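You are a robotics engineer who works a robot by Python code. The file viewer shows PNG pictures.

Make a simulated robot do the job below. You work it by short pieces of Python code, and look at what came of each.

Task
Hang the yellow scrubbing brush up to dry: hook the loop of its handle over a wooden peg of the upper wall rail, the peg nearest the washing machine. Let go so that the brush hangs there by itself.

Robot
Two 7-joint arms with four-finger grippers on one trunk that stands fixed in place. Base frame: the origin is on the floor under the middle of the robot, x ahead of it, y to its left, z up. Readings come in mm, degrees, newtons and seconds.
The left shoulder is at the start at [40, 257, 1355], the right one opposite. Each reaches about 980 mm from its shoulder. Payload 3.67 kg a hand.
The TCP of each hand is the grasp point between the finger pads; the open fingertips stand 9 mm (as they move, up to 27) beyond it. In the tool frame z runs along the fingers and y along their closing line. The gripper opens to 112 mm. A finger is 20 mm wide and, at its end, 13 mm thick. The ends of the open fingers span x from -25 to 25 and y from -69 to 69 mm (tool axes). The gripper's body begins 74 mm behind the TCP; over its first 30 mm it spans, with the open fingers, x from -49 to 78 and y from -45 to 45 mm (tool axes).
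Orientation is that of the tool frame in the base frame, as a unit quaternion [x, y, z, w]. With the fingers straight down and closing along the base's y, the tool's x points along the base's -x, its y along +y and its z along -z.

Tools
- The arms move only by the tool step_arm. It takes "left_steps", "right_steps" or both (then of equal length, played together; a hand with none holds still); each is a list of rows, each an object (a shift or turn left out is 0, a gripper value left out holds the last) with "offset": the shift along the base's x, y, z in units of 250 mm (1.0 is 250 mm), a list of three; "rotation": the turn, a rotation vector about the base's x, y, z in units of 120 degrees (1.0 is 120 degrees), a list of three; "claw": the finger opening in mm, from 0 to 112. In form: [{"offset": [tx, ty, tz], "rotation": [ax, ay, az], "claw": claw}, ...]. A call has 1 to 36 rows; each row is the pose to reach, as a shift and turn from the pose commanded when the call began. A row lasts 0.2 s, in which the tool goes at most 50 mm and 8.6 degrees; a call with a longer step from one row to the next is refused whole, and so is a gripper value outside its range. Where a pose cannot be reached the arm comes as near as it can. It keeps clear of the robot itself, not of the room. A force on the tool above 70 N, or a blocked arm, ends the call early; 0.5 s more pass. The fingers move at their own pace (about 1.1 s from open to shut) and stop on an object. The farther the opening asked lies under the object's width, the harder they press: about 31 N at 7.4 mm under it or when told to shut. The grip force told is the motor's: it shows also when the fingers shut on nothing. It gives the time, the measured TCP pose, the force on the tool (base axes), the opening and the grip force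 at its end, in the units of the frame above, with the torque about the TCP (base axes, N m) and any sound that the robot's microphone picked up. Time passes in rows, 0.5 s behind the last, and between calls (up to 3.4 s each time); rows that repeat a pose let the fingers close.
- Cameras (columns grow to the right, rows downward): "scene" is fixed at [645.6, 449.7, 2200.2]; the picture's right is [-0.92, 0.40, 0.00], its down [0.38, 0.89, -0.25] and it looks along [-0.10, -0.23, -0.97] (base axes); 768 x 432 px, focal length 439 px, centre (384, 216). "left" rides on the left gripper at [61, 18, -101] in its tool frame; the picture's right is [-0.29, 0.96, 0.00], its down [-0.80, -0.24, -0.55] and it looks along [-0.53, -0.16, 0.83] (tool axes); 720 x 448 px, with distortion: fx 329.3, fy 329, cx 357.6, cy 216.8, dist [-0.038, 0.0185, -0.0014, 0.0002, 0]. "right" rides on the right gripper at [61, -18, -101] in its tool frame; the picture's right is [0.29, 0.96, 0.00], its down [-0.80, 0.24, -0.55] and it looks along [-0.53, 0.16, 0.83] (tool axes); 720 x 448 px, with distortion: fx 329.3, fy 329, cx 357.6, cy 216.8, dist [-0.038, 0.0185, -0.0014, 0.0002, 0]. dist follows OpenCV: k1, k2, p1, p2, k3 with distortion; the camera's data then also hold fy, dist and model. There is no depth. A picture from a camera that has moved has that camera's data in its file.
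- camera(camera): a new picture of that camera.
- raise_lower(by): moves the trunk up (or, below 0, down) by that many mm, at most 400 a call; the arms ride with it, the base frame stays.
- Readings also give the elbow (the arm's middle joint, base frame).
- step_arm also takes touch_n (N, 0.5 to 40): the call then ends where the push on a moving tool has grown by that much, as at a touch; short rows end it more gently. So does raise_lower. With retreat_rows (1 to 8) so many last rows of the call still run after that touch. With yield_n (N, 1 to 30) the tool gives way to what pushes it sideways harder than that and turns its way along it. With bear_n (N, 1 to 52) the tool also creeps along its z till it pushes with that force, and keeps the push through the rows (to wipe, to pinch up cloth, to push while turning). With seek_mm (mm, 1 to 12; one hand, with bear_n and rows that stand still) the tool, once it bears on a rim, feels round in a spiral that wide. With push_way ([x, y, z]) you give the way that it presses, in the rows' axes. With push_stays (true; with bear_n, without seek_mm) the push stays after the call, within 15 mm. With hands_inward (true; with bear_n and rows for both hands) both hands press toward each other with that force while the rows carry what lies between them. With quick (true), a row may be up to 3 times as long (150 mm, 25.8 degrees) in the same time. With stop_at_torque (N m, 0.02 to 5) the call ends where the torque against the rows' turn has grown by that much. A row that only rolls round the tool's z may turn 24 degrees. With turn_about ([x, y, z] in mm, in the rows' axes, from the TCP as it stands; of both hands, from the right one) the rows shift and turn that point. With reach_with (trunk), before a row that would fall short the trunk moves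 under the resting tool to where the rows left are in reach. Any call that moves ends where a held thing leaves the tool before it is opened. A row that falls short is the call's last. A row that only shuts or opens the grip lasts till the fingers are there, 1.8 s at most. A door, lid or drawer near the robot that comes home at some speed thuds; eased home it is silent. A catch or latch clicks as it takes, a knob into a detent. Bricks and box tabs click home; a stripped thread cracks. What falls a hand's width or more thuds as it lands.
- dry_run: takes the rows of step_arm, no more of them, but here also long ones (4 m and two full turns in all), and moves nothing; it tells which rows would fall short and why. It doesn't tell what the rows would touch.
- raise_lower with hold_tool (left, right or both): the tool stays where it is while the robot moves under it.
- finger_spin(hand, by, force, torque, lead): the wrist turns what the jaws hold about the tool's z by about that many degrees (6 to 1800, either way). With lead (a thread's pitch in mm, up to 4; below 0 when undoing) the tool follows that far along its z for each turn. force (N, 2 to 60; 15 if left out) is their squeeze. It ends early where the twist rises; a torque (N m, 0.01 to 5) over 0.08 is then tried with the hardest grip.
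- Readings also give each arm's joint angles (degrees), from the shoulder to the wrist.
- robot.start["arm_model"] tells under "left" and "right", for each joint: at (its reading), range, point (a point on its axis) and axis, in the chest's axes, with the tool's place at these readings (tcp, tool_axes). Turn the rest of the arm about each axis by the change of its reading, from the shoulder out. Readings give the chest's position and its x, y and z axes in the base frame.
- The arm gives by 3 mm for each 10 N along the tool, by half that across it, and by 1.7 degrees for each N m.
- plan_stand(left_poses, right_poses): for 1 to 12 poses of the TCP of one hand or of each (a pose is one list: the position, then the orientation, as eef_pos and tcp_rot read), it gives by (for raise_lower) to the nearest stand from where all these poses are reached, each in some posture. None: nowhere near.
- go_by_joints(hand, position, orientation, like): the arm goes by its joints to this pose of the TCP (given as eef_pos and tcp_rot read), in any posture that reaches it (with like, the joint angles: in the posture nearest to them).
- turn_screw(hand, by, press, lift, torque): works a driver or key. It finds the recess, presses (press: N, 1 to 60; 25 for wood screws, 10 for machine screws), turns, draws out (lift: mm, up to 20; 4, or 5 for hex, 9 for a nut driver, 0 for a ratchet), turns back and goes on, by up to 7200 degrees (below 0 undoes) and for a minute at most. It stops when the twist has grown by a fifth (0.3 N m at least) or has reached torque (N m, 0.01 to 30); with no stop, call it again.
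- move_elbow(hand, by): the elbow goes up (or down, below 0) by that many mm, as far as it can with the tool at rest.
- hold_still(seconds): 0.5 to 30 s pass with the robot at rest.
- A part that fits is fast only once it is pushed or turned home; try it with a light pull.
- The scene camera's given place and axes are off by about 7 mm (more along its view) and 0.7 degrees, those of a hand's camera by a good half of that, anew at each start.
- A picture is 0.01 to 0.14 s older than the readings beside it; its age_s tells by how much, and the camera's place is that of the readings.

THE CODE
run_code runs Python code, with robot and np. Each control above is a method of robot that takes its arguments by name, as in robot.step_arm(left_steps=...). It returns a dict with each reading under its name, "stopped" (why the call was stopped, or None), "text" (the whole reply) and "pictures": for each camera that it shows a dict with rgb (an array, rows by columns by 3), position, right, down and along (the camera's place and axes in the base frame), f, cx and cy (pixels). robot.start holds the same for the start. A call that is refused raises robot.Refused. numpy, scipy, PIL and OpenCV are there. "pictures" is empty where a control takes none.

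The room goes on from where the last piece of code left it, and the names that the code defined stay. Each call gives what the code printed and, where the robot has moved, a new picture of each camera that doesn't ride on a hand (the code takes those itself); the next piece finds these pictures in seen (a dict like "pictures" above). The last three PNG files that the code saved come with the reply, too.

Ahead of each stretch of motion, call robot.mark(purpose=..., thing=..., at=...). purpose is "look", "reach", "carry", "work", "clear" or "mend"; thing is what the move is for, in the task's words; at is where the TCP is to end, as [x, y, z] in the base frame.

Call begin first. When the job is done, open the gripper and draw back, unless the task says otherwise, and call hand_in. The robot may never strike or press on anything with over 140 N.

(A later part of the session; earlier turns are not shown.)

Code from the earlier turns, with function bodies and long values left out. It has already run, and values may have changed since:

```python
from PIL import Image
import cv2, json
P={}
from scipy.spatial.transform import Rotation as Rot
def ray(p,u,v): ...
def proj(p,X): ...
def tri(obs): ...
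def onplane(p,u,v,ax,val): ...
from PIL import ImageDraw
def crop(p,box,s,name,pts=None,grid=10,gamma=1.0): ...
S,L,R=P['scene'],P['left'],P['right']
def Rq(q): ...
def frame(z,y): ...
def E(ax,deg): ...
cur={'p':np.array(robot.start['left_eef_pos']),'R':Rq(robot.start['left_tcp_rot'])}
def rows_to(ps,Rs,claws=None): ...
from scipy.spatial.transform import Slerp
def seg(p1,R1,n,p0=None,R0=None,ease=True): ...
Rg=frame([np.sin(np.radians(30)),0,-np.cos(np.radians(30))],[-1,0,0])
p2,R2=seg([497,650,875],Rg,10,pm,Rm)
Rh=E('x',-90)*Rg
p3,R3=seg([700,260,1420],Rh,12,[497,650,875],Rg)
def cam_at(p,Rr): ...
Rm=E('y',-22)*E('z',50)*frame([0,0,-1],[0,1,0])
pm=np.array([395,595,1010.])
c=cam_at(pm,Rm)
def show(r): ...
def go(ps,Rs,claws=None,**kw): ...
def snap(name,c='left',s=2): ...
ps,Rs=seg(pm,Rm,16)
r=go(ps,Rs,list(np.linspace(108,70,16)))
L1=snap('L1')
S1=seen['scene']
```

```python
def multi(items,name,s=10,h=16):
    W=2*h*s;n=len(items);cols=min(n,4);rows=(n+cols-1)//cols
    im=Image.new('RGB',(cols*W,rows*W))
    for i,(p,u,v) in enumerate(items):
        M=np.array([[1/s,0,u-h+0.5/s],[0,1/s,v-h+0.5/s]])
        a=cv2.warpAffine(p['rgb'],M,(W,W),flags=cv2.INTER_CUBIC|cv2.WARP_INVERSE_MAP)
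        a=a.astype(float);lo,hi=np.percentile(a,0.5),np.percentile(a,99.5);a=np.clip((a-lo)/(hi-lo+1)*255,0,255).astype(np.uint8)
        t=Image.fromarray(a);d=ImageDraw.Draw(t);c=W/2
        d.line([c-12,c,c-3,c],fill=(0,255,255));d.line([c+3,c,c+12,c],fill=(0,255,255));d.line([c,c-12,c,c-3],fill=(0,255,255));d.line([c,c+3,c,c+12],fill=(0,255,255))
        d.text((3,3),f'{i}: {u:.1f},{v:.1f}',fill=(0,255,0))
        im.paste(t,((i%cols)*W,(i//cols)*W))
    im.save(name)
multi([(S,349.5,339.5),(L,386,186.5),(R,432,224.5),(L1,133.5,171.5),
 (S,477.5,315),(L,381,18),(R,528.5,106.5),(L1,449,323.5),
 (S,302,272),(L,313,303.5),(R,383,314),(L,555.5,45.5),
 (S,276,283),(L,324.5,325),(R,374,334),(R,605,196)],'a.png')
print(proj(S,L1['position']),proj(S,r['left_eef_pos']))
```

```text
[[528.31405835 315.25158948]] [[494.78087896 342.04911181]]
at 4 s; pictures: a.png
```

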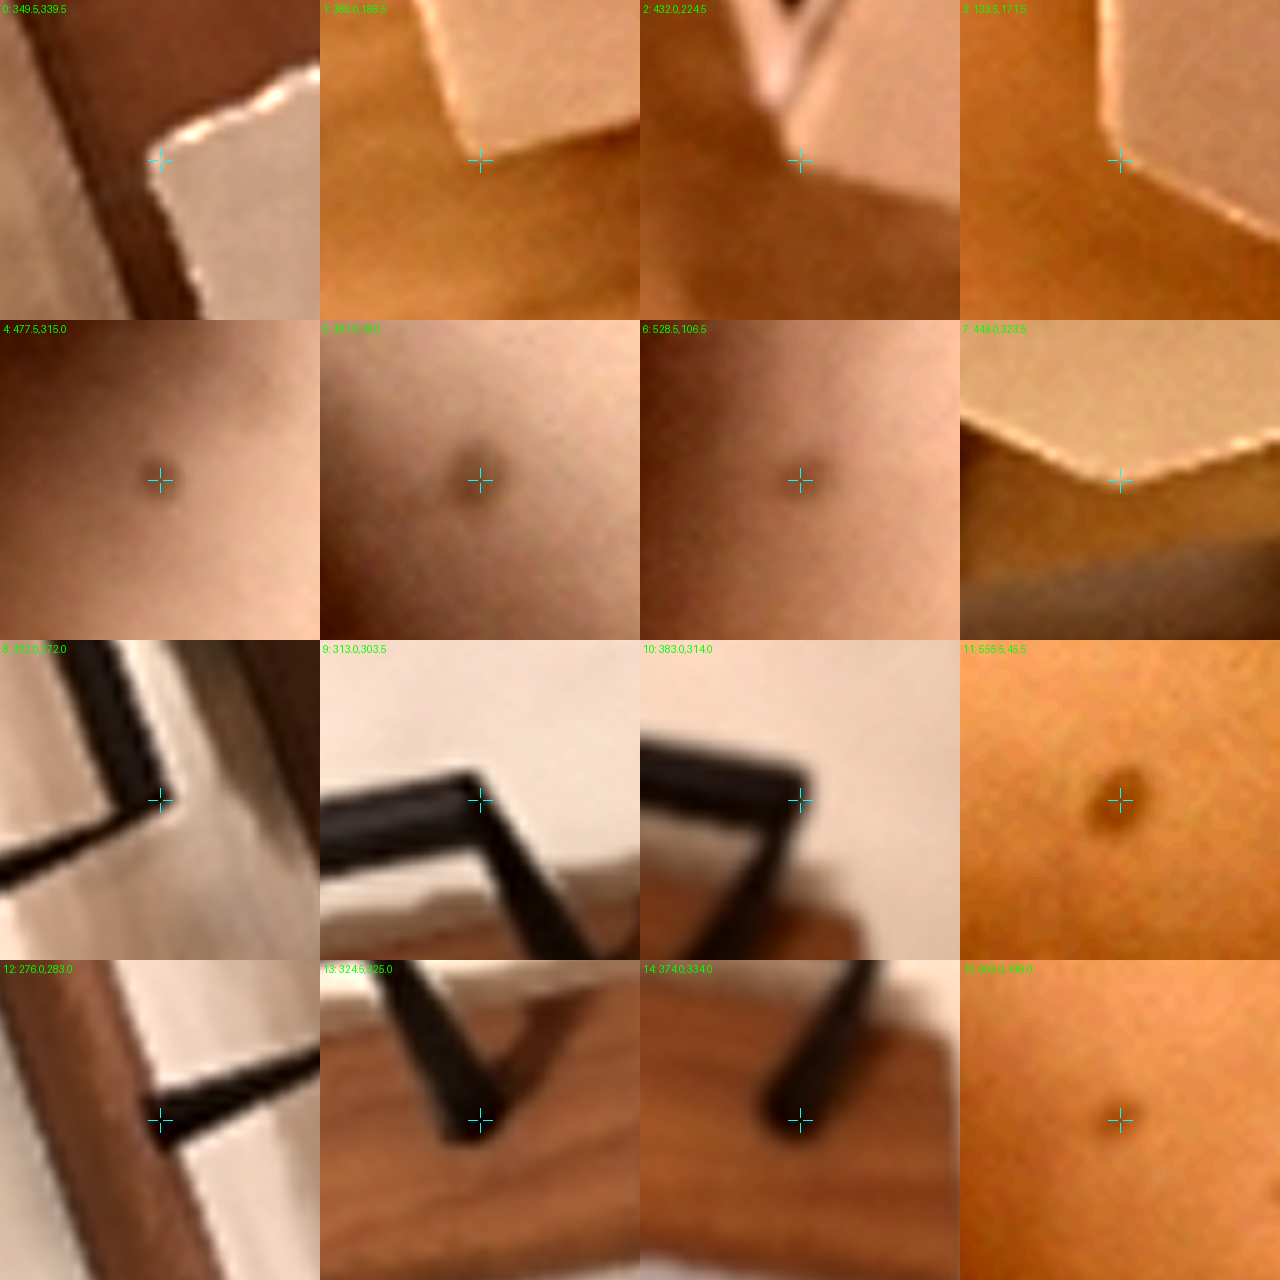

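```python
from scipy.optimize import least_squares
def corr(p,c):
    B=np.stack([p['right'],p['down'],p['along']],1)
    U,_,Vt=np.linalg.svd(B);B=U@Vt
    B2=B@Rot.from_rotvec(np.radians(c[3:])).as_matrix()
    q=dict(p);q['position']=p['position']+B@c[:3];q['right'],q['down'],q['along']=B2.T
    return q
views={'S':(S,0),'L':(L,1),'R':(R,2),'L1':(L1,1)}
obs={
'mc':{'S':(348,338.5),'L':(385.2,186.3),'R':(431,224.3),'L1':(132,170.7)},
'spot':{'S':(477.5,314.8),'L':(380.8,17.8),'R':(528.8,106.3)},
'spot2':{'L':(555.3,45.6),'R':(604.8,195.8)},
'barc':{'S':(300.5,272.5),'L':(312.7,304),'R':(382.7,314)},
'barf':{'S':(275.3,283.3),'L':(324,324.5),'R':(373.2,333.2)},
'tip':{'S':(447.3,347.8),'L':(417.6,76.5),'R':(523.3,166),'L1':(278,107)},
'cap':{'S':(431.8,409.8),'L':(506.5,163.5)},
'wallc':{'L':(232,170),'R':(235.5,104),'S':(281,188)},
'mb':{'L1':(448,324)},
}
sig={'tip':1.5,'wallc':1.5}
def bundle(obs,extra=None):
    names=list(obs)
    X0=[]
    for n in names:
        o=[(views[k][0],*uv) for k,uv in obs[n].items()]
        X0.append(tri(o)[0] if len(o)>1 else onplane(*o[0],2,820))
    def f(x):
        C=x[:18].reshape(3,6);X=dict(zip(names,x[18:].reshape(-1,3)))
        V={k:corr(p,C[i]) for k,(p,i) in views.items()}
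        res=[]
        for n in names:
            for k,uv in obs[n].items(): res+=list((proj(V[k],X[n])[0]-uv)/sig.get(n,0.6))
        res+=list(C[0]/[4,4,7,.45,.45,.45])+list(C[1]/[2.3,2.3,3.5,.25,.25,.25])+list(C[2]/[2.3,2.3,3.5,.25,.25,.25])
        res+=[(X['mc'][2]-X['spot'][2])/3,(X['spot2'][2]-X['spot'][2])/1,(X['mb'][2]-X['mc'][2])/1,X['wallc'][2]/2,(X['barc'][2]-X['barf'][2])/2]
        if extra: res+=extra(X,V)
        return np.array(res)
    s=least_squares(f,np.r_[np.zeros(18),np.ravel(X0)])
    C=s.x[:18].reshape(3,6);X=dict(zip(names,s.x[18:].reshape(-1,3)))
    cov=np.linalg.inv(s.jac.T@s.jac);sd=np.sqrt(np.diag(cov))[18:].reshape(-1,3)
    V={k:corr(p,C[i]) for k,(p,i) in views.items()}
    print('cost',s.cost);print(C.round(2))
    for n,d in zip(names,sd): print(n,X[n].round(1),d.round(1),{k:(proj(V[k],X[n])[0]-uv).round(1).tolist() for k,uv in obs[n].items()})
    return C,X,V
C,X,V=bundle(obs)
print(proj(V['S'],L1['position']),proj(V['S'],r['left_eef_pos']))
```

```text
cost 19.71094175821472
[[-3.62 -8.02  7.87  0.35 -0.38 -0.35]
 [ 1.18  0.55  3.77 -0.04 -0.06 -0.19]
 [ 2.61  0.83 -2.34 -0.16  0.06  0.11]]
mc [757.5 412.3 837.3] [4.2 2.1 3. ] {'S': [-0.0, -0.1], 'L': [-0.3, 0.1], 'R': [0.1, 0.4], 'L1': [0.2, -0.2]}
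spot [371.6 500.  834.6] [3.  2.2 4.1] {'S': [-0.1, -0.3], 'L': [-0.0, 0.0], 'R': [0.4, 0.2]}
spot2 [527.  849.9 834.6] [3.8 3.7 4.2] {'L': [-0.2, -0.2], 'R': [0.0, 0.4]}
barc [ 773.6  242.1 1195. ] [3.5 2.  3. ] {'S': [0.1, -0.3], 'L': [0.2, 0.3], 'R': [0.1, -0.1]}
barf [ 835.4  242.8 1195.8] [3.8 2.2 3. ] {'S': [-0.3, -0.2], 'L': [0.1, -0.0], 'R': [0.2, -0.3]}
tip [500.  548.6 866.3] [3.9 2.2 4.6] {'S': [-0.3, -0.3], 'L': [0.4, 0.2], 'R': [-0.2, -1.6], 'L1': [-0.0, 0.4]}
cap [ 616.9  636.3 1124.2] [3.5 2.4 4.6] {'S': [0.0, 0.1], 'L': [-0.1, 0.0]}
wallc [ 8.714e+02 -4.218e+02  2.000e-01] [7.3 6.3 2. ] {'L': [-0.9, -0.8], 'R': [-4.1, 0.2], 'S': [1.5, 5.1]}
mb [763.6 980.4 837.3] [7.5 7.6 3.2] {'L1': [0.0, 0.0]}
[[533.6992168  323.22972082]] [[499.50771875 349.89551843]]
at 4 s; pictures: none, as the robot has not moved
```

```python
obs['wallc'].pop('S')
ex=lambda X,V: list((proj(V['S'],L1['position'])[0]-[534.8,322.3])/1.2)
C,X,V=bundle(obs,ex)
# handle model: elliptic tube along a rounded D
def centre(m,n=60):
    x0,y0,yaw,zp,zf,zb,yf0,yf1,yb1,yb0,rf,rb,a,b=m
    pts=np.array([[yf0,zp],[yf1,zf],[yb1,zb],[yb0,zp]])
    out=[]
    def fil(A,B,Cc,rr):
        u=(A-B)/np.linalg.norm(A-B);v=(Cc-B)/np.linalg.norm(Cc-B)
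        t=np.linspace(0,1,n//3)[:,None]
        return (1-t)**2*(B+u*rr)+2*t*(1-t)*B+t**2*(B+v*rr)
    f1=fil(pts[0],pts[1],pts[2],rf);f2=fil(pts[1],pts[2],pts[3],rb)
    ln=lambda A,B,k:np.linspace(A,B,k+2)[1:-1]
    return np.vstack([pts[0],ln(pts[0],f1[0],10),f1,ln(f1[-1],f2[0],40),f2,ln(f2[-1],pts[3],10),pts[3]])
def tube(m,k=36):
    x0,y0,yaw=m[:3];a,b=m[-2:]
    c=centre(m);t=np.gradient(c,axis=0);t/=np.linalg.norm(t,axis=1)[:,None];nn=np.stack([-t[:,1],t[:,0]],1)
    th=np.linspace(0,2*np.pi,k,endpoint=False)
    Y=c[:,None,:]+b*np.sin(th)[None,:,None]*nn[:,None,:]
    Xl=np.broadcast_to(a*np.cos(th)[None,:],Y.shape[:2])
    cy,sy=np.cos(np.radians(yaw)),np.sin(np.radians(yaw))
    return np.stack([x0+Xl*cy-Y[...,0]*sy,y0+Xl*sy+Y[...,0]*cy,Y[...,1]],-1)
sil={'L1':[(293,127),(290.5,140),(289,152),(291.5,165),(298,178),(308,188),(330,200.5),(350,211),(370,221.5),(395,235),(410,239),(424,235),(434,225),(437.3,213),(436.5,200),(317.6,128),(317.3,140),(318.5,150),(325,159.5),(350,175.5),(380,193),(410,210.5),(410.3,200)],
'L':[(425.3,71),(428,77.5),(436,80.3),(448,77.8),(440,66),(460,60.3),(481,54),(485,67.5),(493,63.5),(496.3,57),(470,72.3)],
'S':[(447.5,357.5),(452.5,352),(458.3,355),(453.7,366.5),(458,377),(463.5,391),(467.3,400),(472,403),(477.5,398.5),(463,364),(468.5,379)],
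'R':[(529,170),(536,161),(547,169.3),(560,173.3),(570,175.5),(584.3,182),(577,189.3),(560,184.8),(538,177.5)]}
def sd_sil(m,v,pts):
    T=tube(m);uv=proj(v,T.reshape(-1,3)).reshape(T.shape[0],T.shape[1],2)
    out=[]
    ang=np.linspace(0,2*np.pi,72,endpoint=False);D=np.stack([np.cos(ang),np.sin(ang)],1)
    h=(uv@D.T).max(1); h=np.maximum(h[:-1],h[1:])
    for q in pts:
        out.append(((np.array(q)@D.T)[None,:]-h).max(1).min())
    return np.array(out)
m0=np.array([497,640,0,868,905,905,-68,-58,62,62,20,20,12,9.])
def f(m):
    res=[sd_sil(m,V[k],sil[k])*(1.5 if k=='L1' else 1) for k in sil]
    c=tube(m).mean(1)
    res.append((proj(V['L1'],c[0])[0]-[305.5,122.5])/2);res.append((proj(V['L1'],c[-1])[0]-[423.5,198])/2)
    res.append([(m[1]-640)]);res.append((m-m0)/30)
    return np.concatenate(res)
s=least_squares(f,m0,diff_step=None,x_scale=1.0);m=s.x
print(dict(zip('x0 y0 yaw zp zf zb yf0 yf1 yb1 yb0 rf rb a b'.split(),m.round(1))),s.cost)
for k in sil: print(k,sd_sil(m,V[k],sil[k]).round(1))
T=tube(m)[::4,::3].reshape(-1,3)
crop(L1,(260,55,470,255),5,'a.png',pts=proj(V['L1'],T))
```

```text
cost 8.738256539833532
[[-1.85 -3.32  4.21  0.62 -0.47 -0.05]
 [ 0.31  0.95  3.95 -0.06  0.01 -0.09]
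 [ 1.35  0.64 -1.05 -0.2   0.12  0.19]]
mc [759.  411.9 836.6] [3.3 2.  2.7] {'S': [0.3, 0.4], 'L': [-0.5, 0.2], 'R': [-0.1, 0.3], 'L1': [0.1, -0.2]}
spot [372.7 500.3 834.2] [2.3 1.9 3.7] {'S': [-0.0, -0.2], 'L': [-0.1, 0.1], 'R': [0.3, 0.1]}
spot2 [528.6 850.8 834.1] [3.1 3.2 3.8] {'L': [-0.1, -0.2], 'R': [0.0, 0.4]}
barc [ 774.3  241.3 1194.8] [3.1 2.  3. ] {'S': [0.1, -0.2], 'L': [0.2, 0.3], 'R': [0.0, -0.1]}
barf [ 836.3  241.9 1195.6] [3.4 2.1 3.1] {'S': [-0.2, -0.1], 'L': [0.1, -0.0], 'R': [0.1, -0.2]}
tip [501.3 548.5 865.9] [3.3 2.  4.1] {'S': [-0.1, -0.2], 'L': [0.3, 0.3], 'R': [-0.3, -1.7], 'L1': [0.0, 0.4]}
cap [ 619.1  636.9 1122.4] [2.6 2.1 4.3] {'S': [-0.0, -0.0], 'L': [0.0, -0.0]}
wallc [ 8.706e+02 -4.070e+02  1.000e-01] [7.6 7.  2. ] {'L': [1.1, -1.7], 'R': [-1.5, 0.7]}
mb [767.2 983.  836.6] [6.5 6.3 2.9] {'L1': [0.0, 0.0]}
{'x0': np.float64(496.7), 'y0': np.float64(640.0), 'yaw': np.float64(0.2), 'zp': np.float64(871.1), 'zf': np.float64(914.0), 'zb': np.float64(913.4), 'yf0': np.float64(-66.0), 'yf1': np.float64(-54.8), 'yb1': np.float64(62.8), 'yb0': np.float64(58.6), 'rf': np.float64(20.9), 'rb': np.float64(24.4), 'a': np.float64(14.5), 'b': np.float64(10.0)} 18.094018909790254
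L1 [-0.8  0.   0.4 -0.1  0.2  0.4  0.3  0.  -0.2  0.   0.3  0.1  0.6  0.5
 -0.3 -0.7 -0.1  0.6  0.5  0.2  0.1 -0.2  0.1]
L [-0.1 -0.5 -0.1 -0.2 -0.7 -0.7 -0.7 -0.2 -1.2 -2.8  0.1]
S [ 0.5 -0.  -0.4  0.   0.4  1.2 -0.1 -1.3 -1.7 -0.2 -0.7]
R [ 0.2  0.3 -0.5 -0.1  0.6 -2.4 -1.1 -0.8  0.2]
at 4 s; pictures: a.png
```

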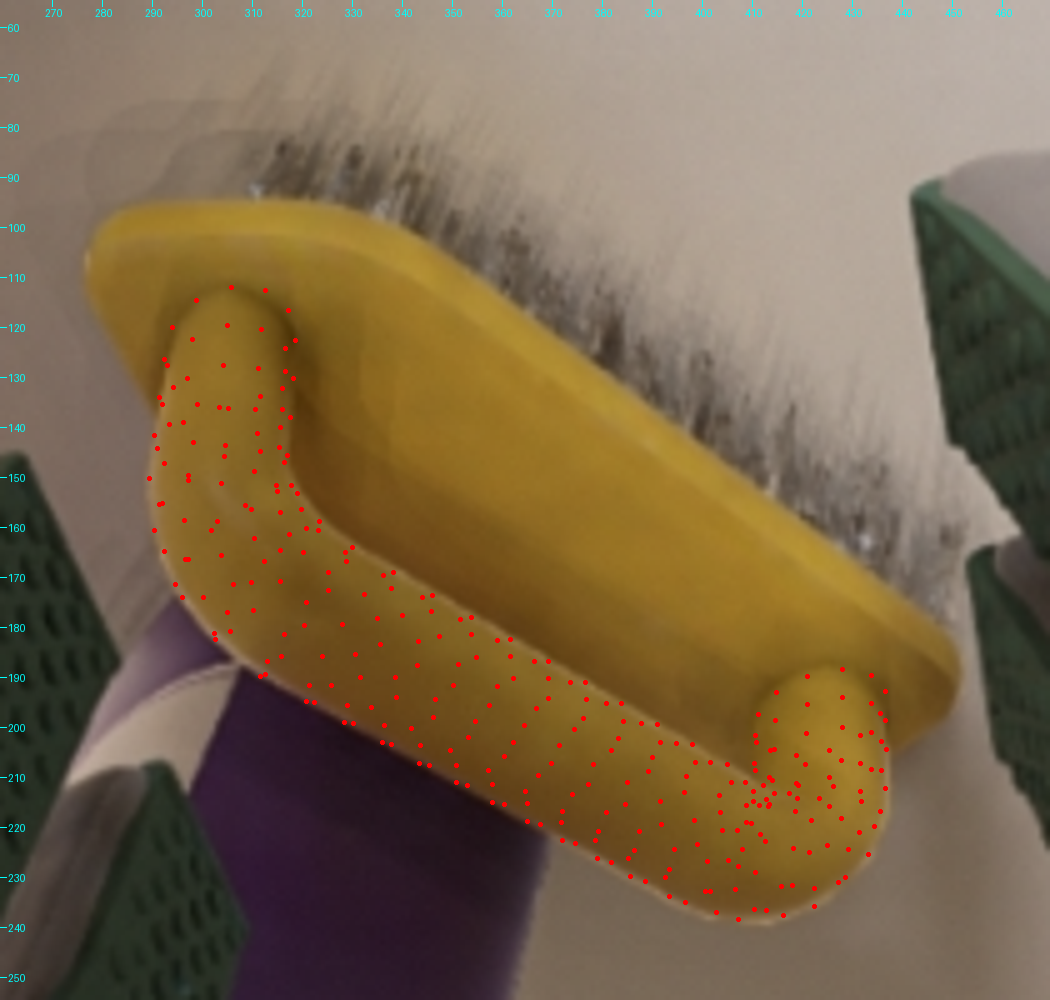

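```python
print('plate',[onplane(V['L1'],u,v,2,867) for u,v in [(350,114),(400,150),(430,172),(449,192)]])
print('plate S',[onplane(V['S'],u,v,2,867) for u,v in [(443.5,362),(466.5,362),(450,377),(473,379),(462,402),(478.5,396)]])
for z in (900,950,1000,1040): print('bottle',z,[onplane(V['S'],u,v,2,z) for u,v in [(459.5,398),(454,383),(440,372)]])
Rg=frame([np.sin(np.radians(30)),0,-np.cos(np.radians(30))],[-1,0,0])
zg=Rg.as_matrix()[:,2]
Hc=np.array([497,647,913.5]);G=Hc-8*zg;pre=G-40*zg
ps,Rs=seg(pre,Rg,8)
print(robot.dry_run(left_steps=rows_to(ps,Rs))['text'])
robot.mark(purpose='reach',thing='yellow scrubbing brush',at=[float(v) for v in G])
r=go(ps,Rs,list(np.linspace(68,54,8)))
L2=snap('L2')
```

```text
plate [array([467. , 599.2, 867. ]), array([470. , 650.7, 867. ]), array([472.3, 685.4, 867. ]), array([479.6, 714.5, 867. ])]
plate S [array([528.3, 580.1, 867. ]), array([467.5, 606.1, 867. ]), array([528.6, 624.2, 867. ]), array([470.7, 654.8, 867. ]), array([526.1, 697.4, 867. ]), array([476.5, 701.5, 867. ])]
bottle 900 [array([530.9, 679.2, 900. ]), array([528.1, 638.3, 900. ]), array([551.5, 596.9, 900. ])]
bottle 950 [array([535.3, 670.2, 950. ]), array([532.6, 630.9, 950. ]), array([555.1, 591. , 950. ])]
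bottle 1000 [array([ 539.8,  661.2, 1000. ]), array([ 537.1,  623.4, 1000. ]), array([ 558.7,  585.2, 1000. ])]
bottle 1040 [array([ 543.3,  654. , 1040. ]), array([ 540.8,  617.4, 1040. ]), array([ 561.6,  580.5, 1040. ])]
every row is in reach
stopped None
t 6.8
left_eef_pos [471.2, 646.7, 958.2]
left_tcp_rot [-0.683, 0.683, -0.183, 0.181]
left_wrist_force [1.0, 0.0, 0.0]
left_ft_torque [0.0, 0.0, 0.01]
left_finger_gap 54.6
left_finger_force 0.1
left_joint angles [34.2, 99.6, -69.8, 98.5, 94.4, -24.3, 88.7]
left_elbow [31.6, 603.4, 1383.0]
chest position [5.1, 3.2, 1354.6]
at 7 s; pictures: scene, L2.png
```

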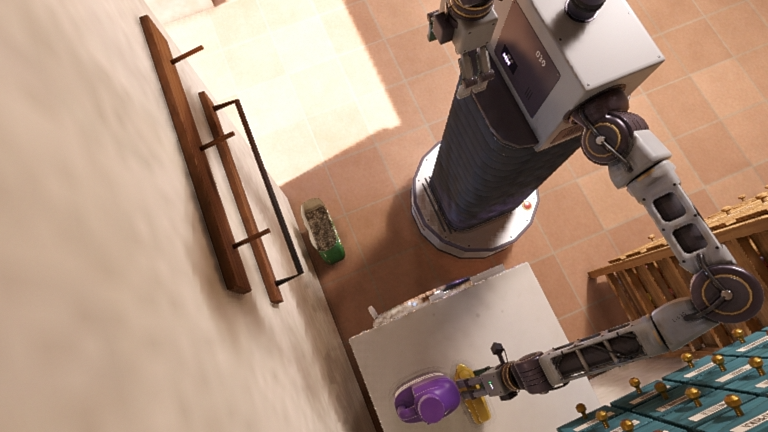

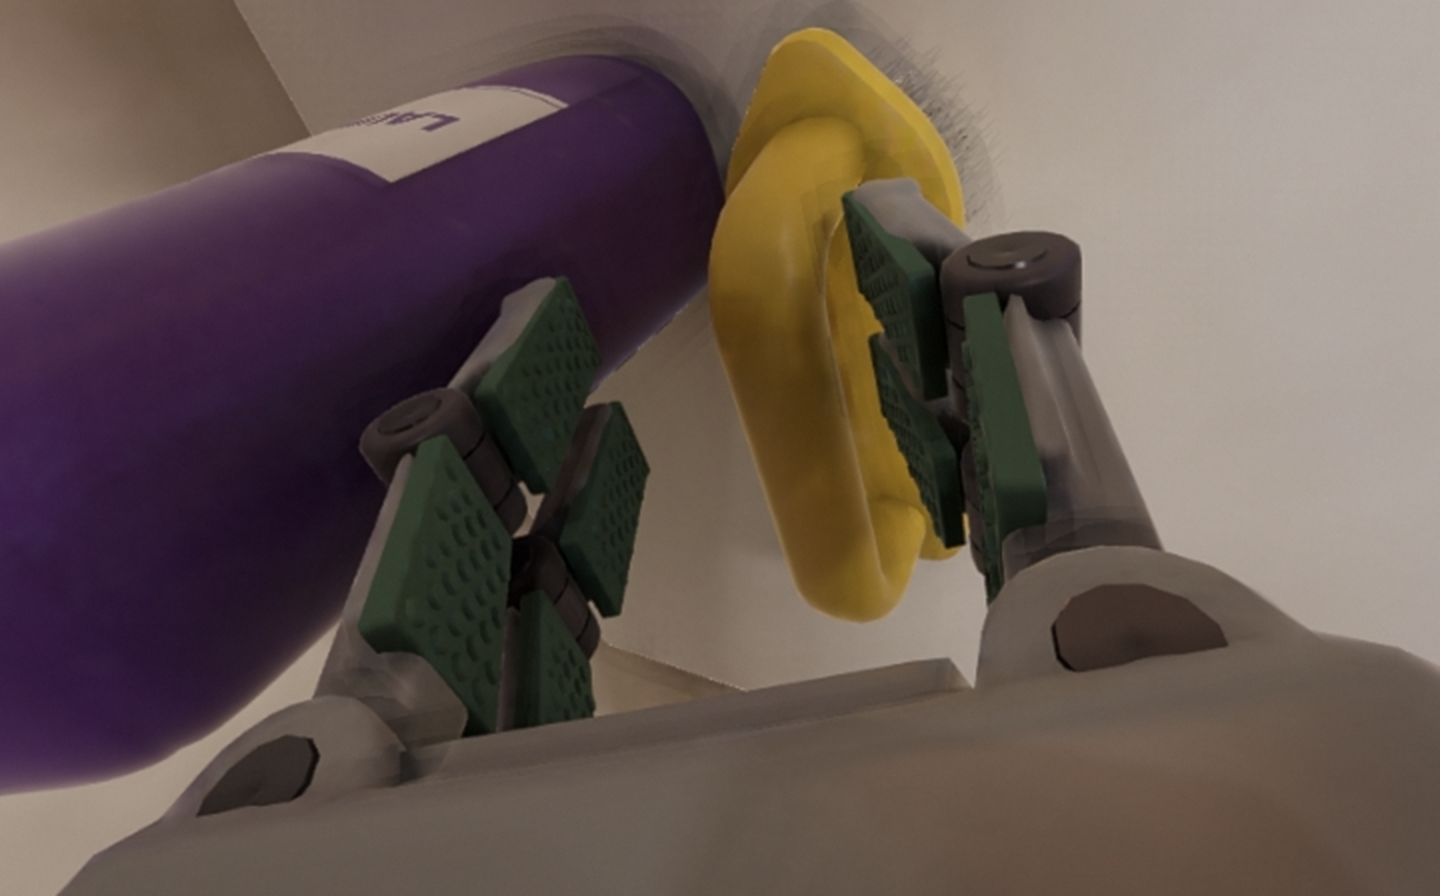

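```python
S2=seen['scene']
print(r['text'])
views['L2']=(L2,1);V['L2']=corr(L2,C[1])
crop(L2,(320,0,520,330),3,'a.png',pts=proj(V['L2'],T),grid=20,gamma=0.8)
crop(S2,(380,325,540,432),7,'b.png',pts=proj(V['S'],T[::7]))
L2b=snap('L2b')
print(np.abs(L2b['rgb'].astype(int)-L2['rgb']).mean())
```

```text
t: 6.8
left_eef_pos: [471.2, 646.7, 958.2]
left_tcp_rot: [-0.683, 0.683, -0.183, 0.181]
left_wrist_force: [1.0, 0.0, 0.0]
left_ft_torque: [0.0, 0.0, 0.01]
left_finger_gap: 54.6
left_finger_force: 0.1
left_joint angles: [34.2, 99.6, -69.8, 98.5, 94.4, -24.3, 88.7]
left_elbow: [31.6, 603.4, 1383.0]
right_eef_pos: [346.8, 57.7, 1529.4]
right_tcp_rot: [0.0, 1.0, -0.001, -0.001]
right_wrist_force: [-1.5, 0.3, 0.4]
right_ft_torque: [0.04, -0.02, 0.02]
right_finger_gap: 112.3
right_finger_force: 0.0
right_joint angles: [125.0, 11.8, -69.1, 87.4, -53.2, 115.2, -89.3]
right_elbow: [321.4, -300.3, 1565.8]
left joints allow a turn about the tool's z of: [260.0, -80.0]
trunk travel left (down, up): [-475.0, 39.0]
chest position: [5.1, 3.2, 1354.6]
chest axes: [[1.0, 0.0, -0.0032], [0.0, 1.0, -0.0026], [0.0032, 0.0026, 1.0]]
12.134479373346561
at 7 s; pictures: a.png, b.png, L2b.png
```

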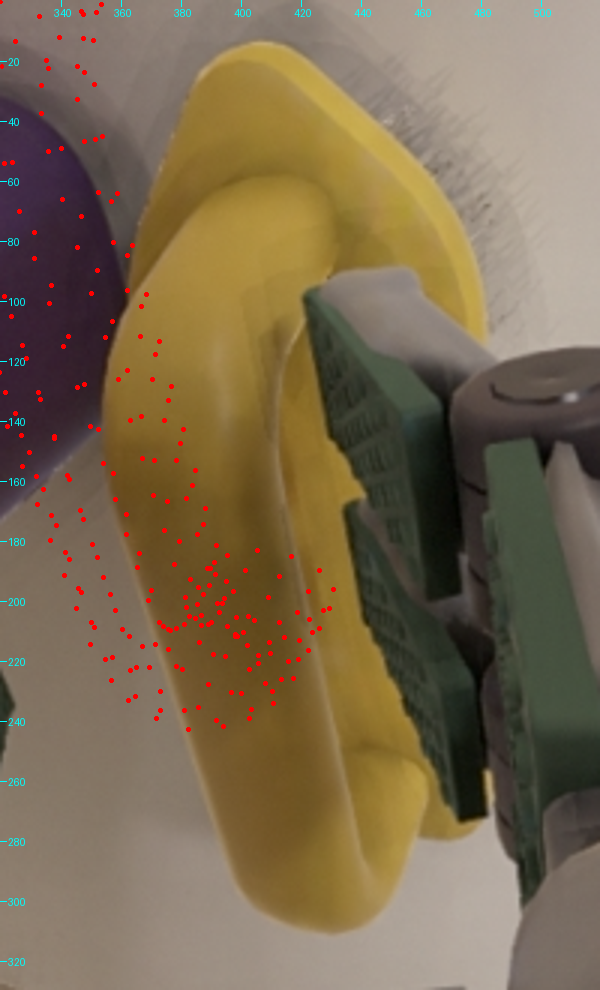

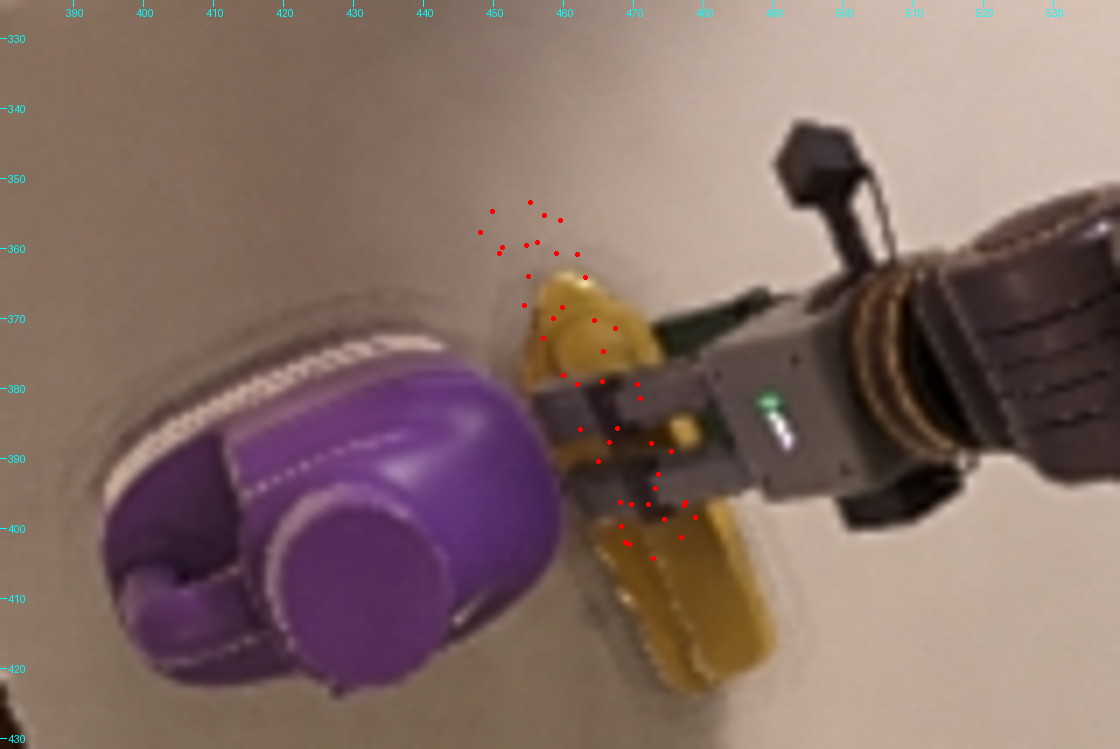

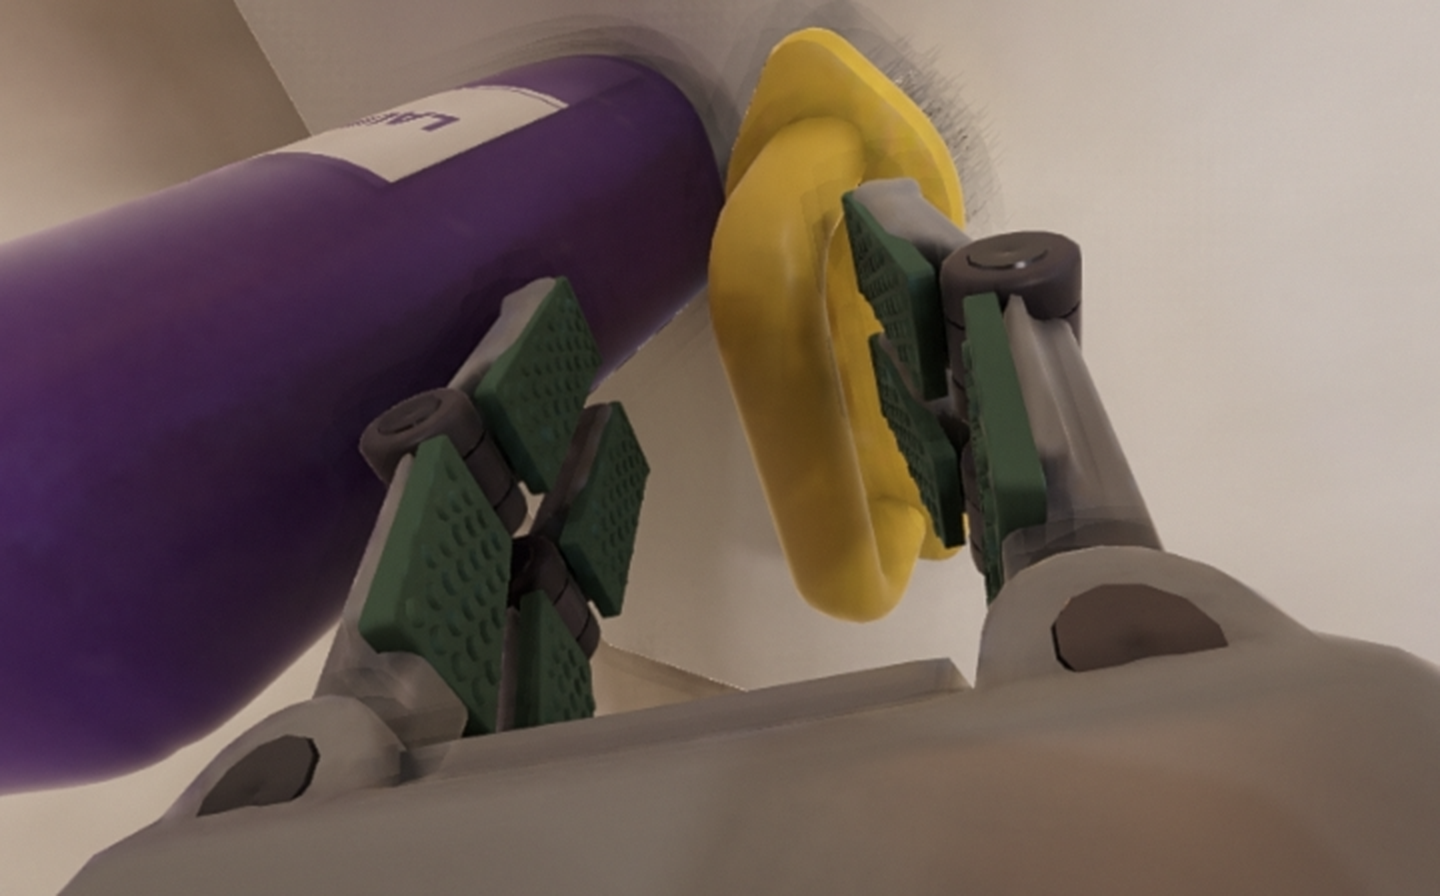

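```python
sil2={'L2':[(354,140),(355.5,120),(363,96),(376,75),(392,61.5),(356,160),(368,200),(381,240),(393,280),(401,299),(415,307.5),(431,310.3),(445,304),(455,287),(461,265),(412.5,150),(418,185),(427,220),(435,255),(413,125)],
'S':[(458.5,374),(464,369.3),(475,403),(478,413),(481,420.5),(484,422),(489,418)]}
def f2(x):
    m=x[:14];mm=m.copy();mm[:3]=x[14:17]
    return np.concatenate([f(m),sd_sil(mm,V['L2'],sil2['L2'])*0.7,sd_sil(mm,V['S'],sil2['S'])*0.7])
s=least_squares(f2,np.r_[m,486,700,0]);m2=s.x[:14].copy();m2[:3]=s.x[14:]
nm='x0 y0 yaw zp zf zb yf0 yf1 yb1 yb0 rf rb a b'.split()
print(dict(zip(nm,s.x[:14].round(1).tolist())),s.x[14:].round(1),s.cost)
for k in sil2: print(k,sd_sil(m2,V[k],sil2[k]).round(1))
T2=tube(m2)[::4,::3].reshape(-1,3)
crop(L2b,(320,0,520,330),3,'a.png',pts=proj(V['L2'],T2),grid=20,gamma=0.8)
print(tri([(V['S'],459.3,364.3),(V['L2'],404,21)]))
```

```text
{'x0': 497.0, 'y0': 640.0, 'yaw': -0.2, 'zp': 874.0, 'zf': 914.0, 'zb': 912.8, 'yf0': -65.6, 'yf1': -55.7, 'yb1': 64.3, 'yb0': 59.4, 'rf': 23.5, 'rb': 25.5, 'a': 14.4, 'b': 10.0} [4.827e+02 6.928e+02 1.000e-01] 38.229155793530964
L2 [-0.9 -0.1  1.5  1.9  1.  -1.5 -2.  -1.4  0.1  1.7  0.6  1.2  0.5  0.2
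 -1.2  0.2 -0.5  0.6 -4.4 -0.6]
S [ 2.3 -0.9  0.7  2.   1.5  0.7 -2.7]
(array([487.3, 604.7, 850.7]), [0.9, 0.9])
at 7 s; pictures: a.png
```

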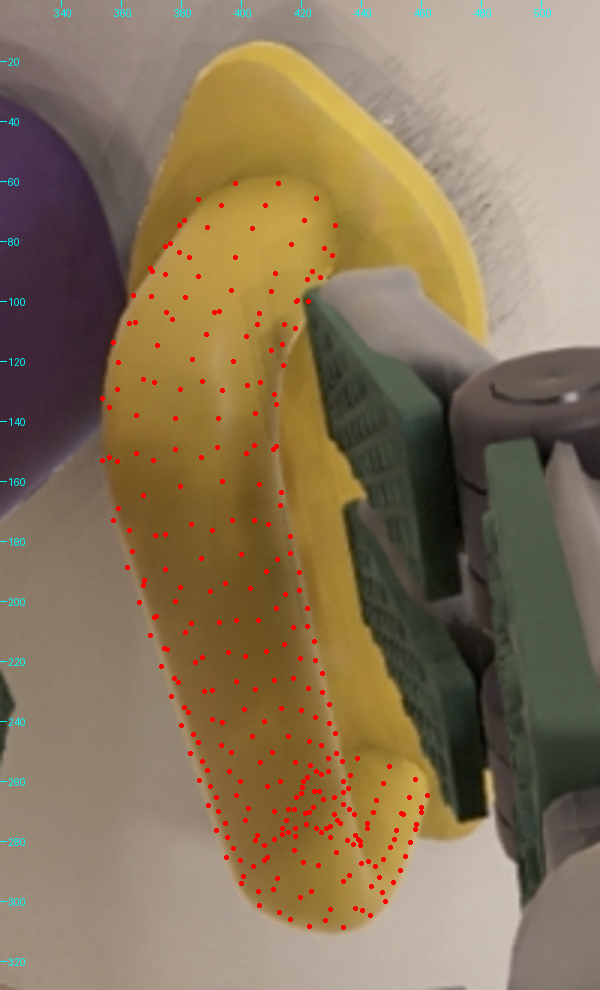

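```python
Hc=np.array([482.7,699,913.3]);G=Hc-8*zg
def bez(pts,n,ease=True):
    s=np.arange(1,n+1)/n
    if ease: s=0.5*s+0.5*(3*s*s-2*s**3)
    out=[]
    for t in s:
        q=[np.array(p,float) for p in pts]
        while len(q)>1: q=[a*(1-t)+b*t for a,b in zip(q[:-1],q[1:])]
        out.append(q[0])
    return out
ps=bez([cur['p'],G-42*zg+[0,-20,0],G-25*zg,G],7);Rs=[Rg]*7
W=G-235*zg
print(proj(V['S'],[W+t*(np.array([60,602,1350])-W)+[0,48,0] for t in np.linspace(0,1,6)]).round())
print(robot.dry_run(left_steps=rows_to(ps,Rs))['text'])
robot.mark(purpose='reach',thing='yellow scrubbing brush',at=[float(v) for v in G])
r=go(ps,Rs,[54]*7)
L3=snap('L3')
V['L3']=corr(L3,C[1])
crop(L3,(200,0,560,400),2,'a.png',pts=proj(V['L3'],T2),grid=20,gamma=0.8)
```

```text
[[556. 410.]
 [584. 393.]
 [613. 374.]
 [645. 355.]
 [680. 334.]
 [717. 311.]]
every row is in reach
stopped None
t 8.6
left_eef_pos [476.9, 698.4, 924.2]
left_tcp_rot [-0.683, 0.683, -0.183, 0.181]
left_wrist_force [0.0, -0.8, 4.8]
left_ft_torque [0.0, 0.12, 0.01]
left_finger_gap 54.6
left_finger_force 0.1
left_joint angles [35.2, 94.1, -72.4, 86.0, 109.1, -24.2, 70.5]
left_elbow [50.6, 612.3, 1355.9]
chest position [4.1, 2.5, 1352.0]
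at 9 s; pictures: scene, L3.png, a.png
```

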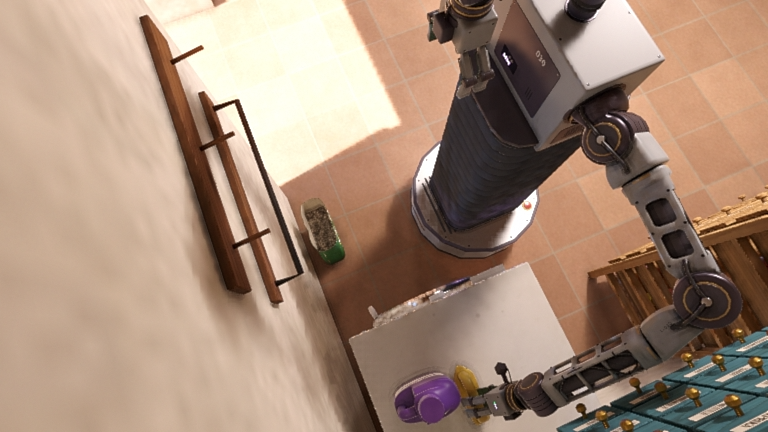

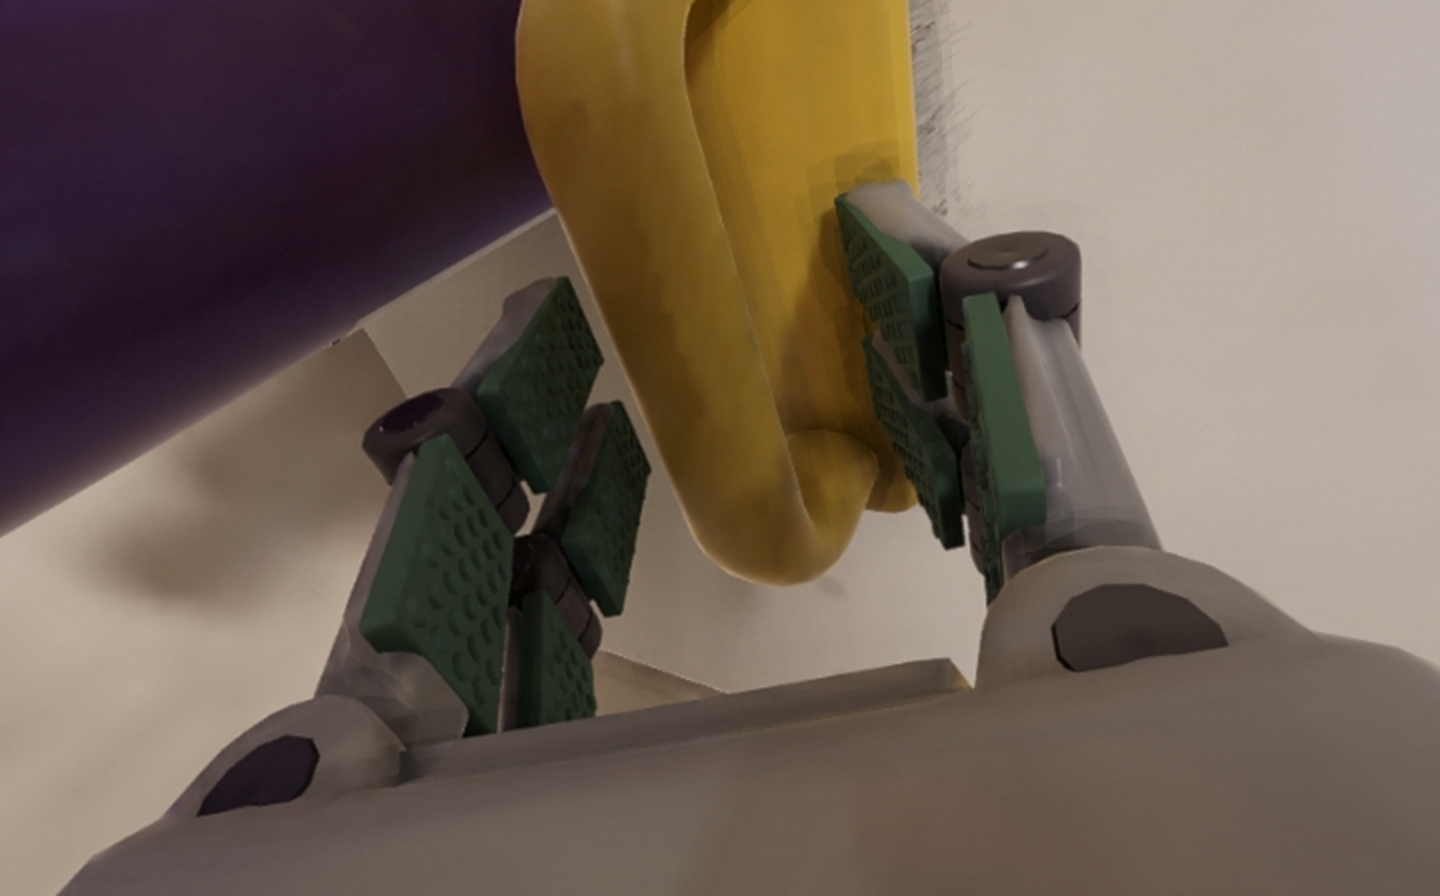

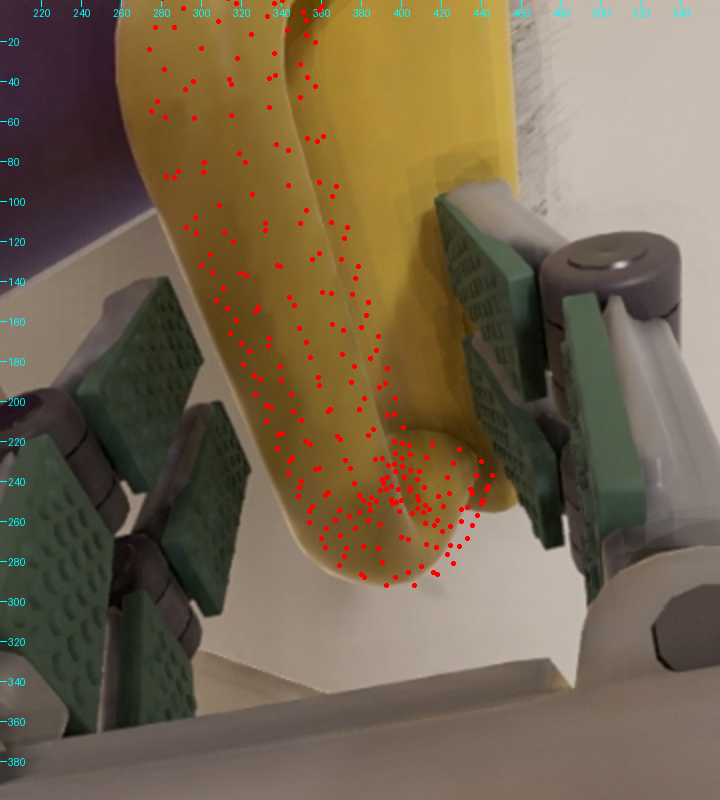

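```python
rr=robot.camera(camera='left');show(rr)
sil3=[(258.5,10),(258,35),(263,65),(277,102),(300,151),(325,213),(347,266),(362,284),(392,292.5),(412,286),(427,262),(438,232),(343,30),(348,68),(361,110),(378,170),(393,222)]
def f3(x):
    mm=m2.copy();mm[:3]=x[:3];mm[3:6]+=x[3]
    return np.r_[sd_sil(mm,V['L3'],sil3),x[3]/20]
s3=least_squares(f3,np.r_[m2[:3],0]);print(s3.x.round(1),s3.fun.round(1))
def f4(x):
    mm=x[:14].copy();mm[:3]=x[14:17]
    return np.r_[f2(x),sd_sil(mm,V['L3'],sil3)*0.5]
s4=least_squares(f4,s.x);print(s4.x.round(1),s4.cost,s4.fun[-17:].round(1))
crop(L3,(380,40,560,300),4,'a.png',grid=20,gamma=0.8)
```

```text
stopped None
t None
left_eef_pos None
left_tcp_rot None
left_wrist_force None
left_ft_torque None
left_finger_gap None
left_finger_force None
left_joint angles None
left_elbow None
chest position None
[ 4.853e+02  6.899e+02 -1.000e-01  2.700e+00] [ 0.9  0.6  0.3 -1.  -2.7 -1.1  0.3  0.8  0.5  0.6 -1.4  0.1  0.3 -0.9
 -0.1 -0.8 -1.   0.1]
[494.2 639.9  -1.6 876.3 918.  914.3 -66.1 -57.1  63.   58.3  22.9  22.6
  15.3   8.8 483.3 692.1  -1.1] 122.18221240522126 [ 3.4  2.7  2.1  1.2  0.3  1.1  1.6  1.4  0.2 -1.4 -2.9 -0.9 -3.2 -2.
 -2.6 -3.2 -3.1]
at 9 s; pictures: a.png
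```

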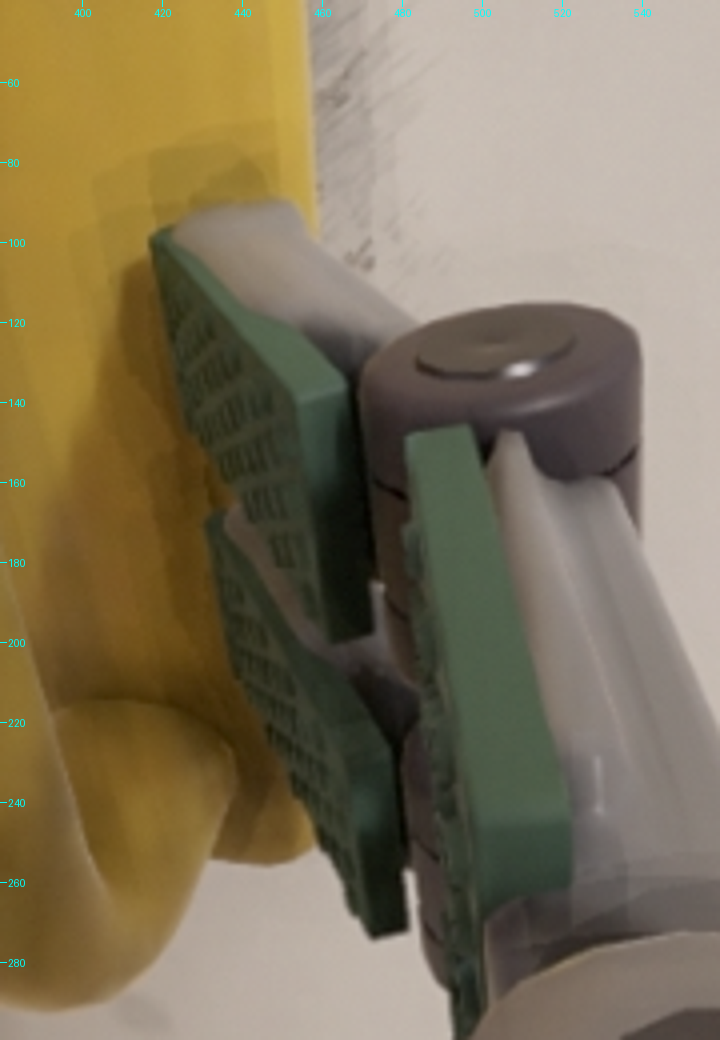

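```python
G2=np.array([480,698.5,923.5])
robot.mark(purpose='reach',thing='yellow scrubbing brush',at=[float(v) for v in G2])
r=go([G2,G2,G2],[Rg]*3,[44,14,14])
L4=snap('L4');V['L4']=corr(L4,C[1])
```

```text
stopped None
t 9.5
left_eef_pos [479.3, 699.6, 926.1]
left_tcp_rot [-0.683, 0.683, -0.183, 0.181]
left_wrist_force [0.1, 0.1, 0.2]
left_ft_torque [-0.07, -0.02, 0.0]
left_finger_gap 24.7
left_finger_force 30.8
left_joint angles [35.3, 94.1, -72.2, 86.1, 108.8, -24.5, 70.8]
left_elbow [50.6, 612.3, 1355.9]
chest position [5.2, 3.1, 1353.6]
at 10 s; pictures: scene, L4.png
```

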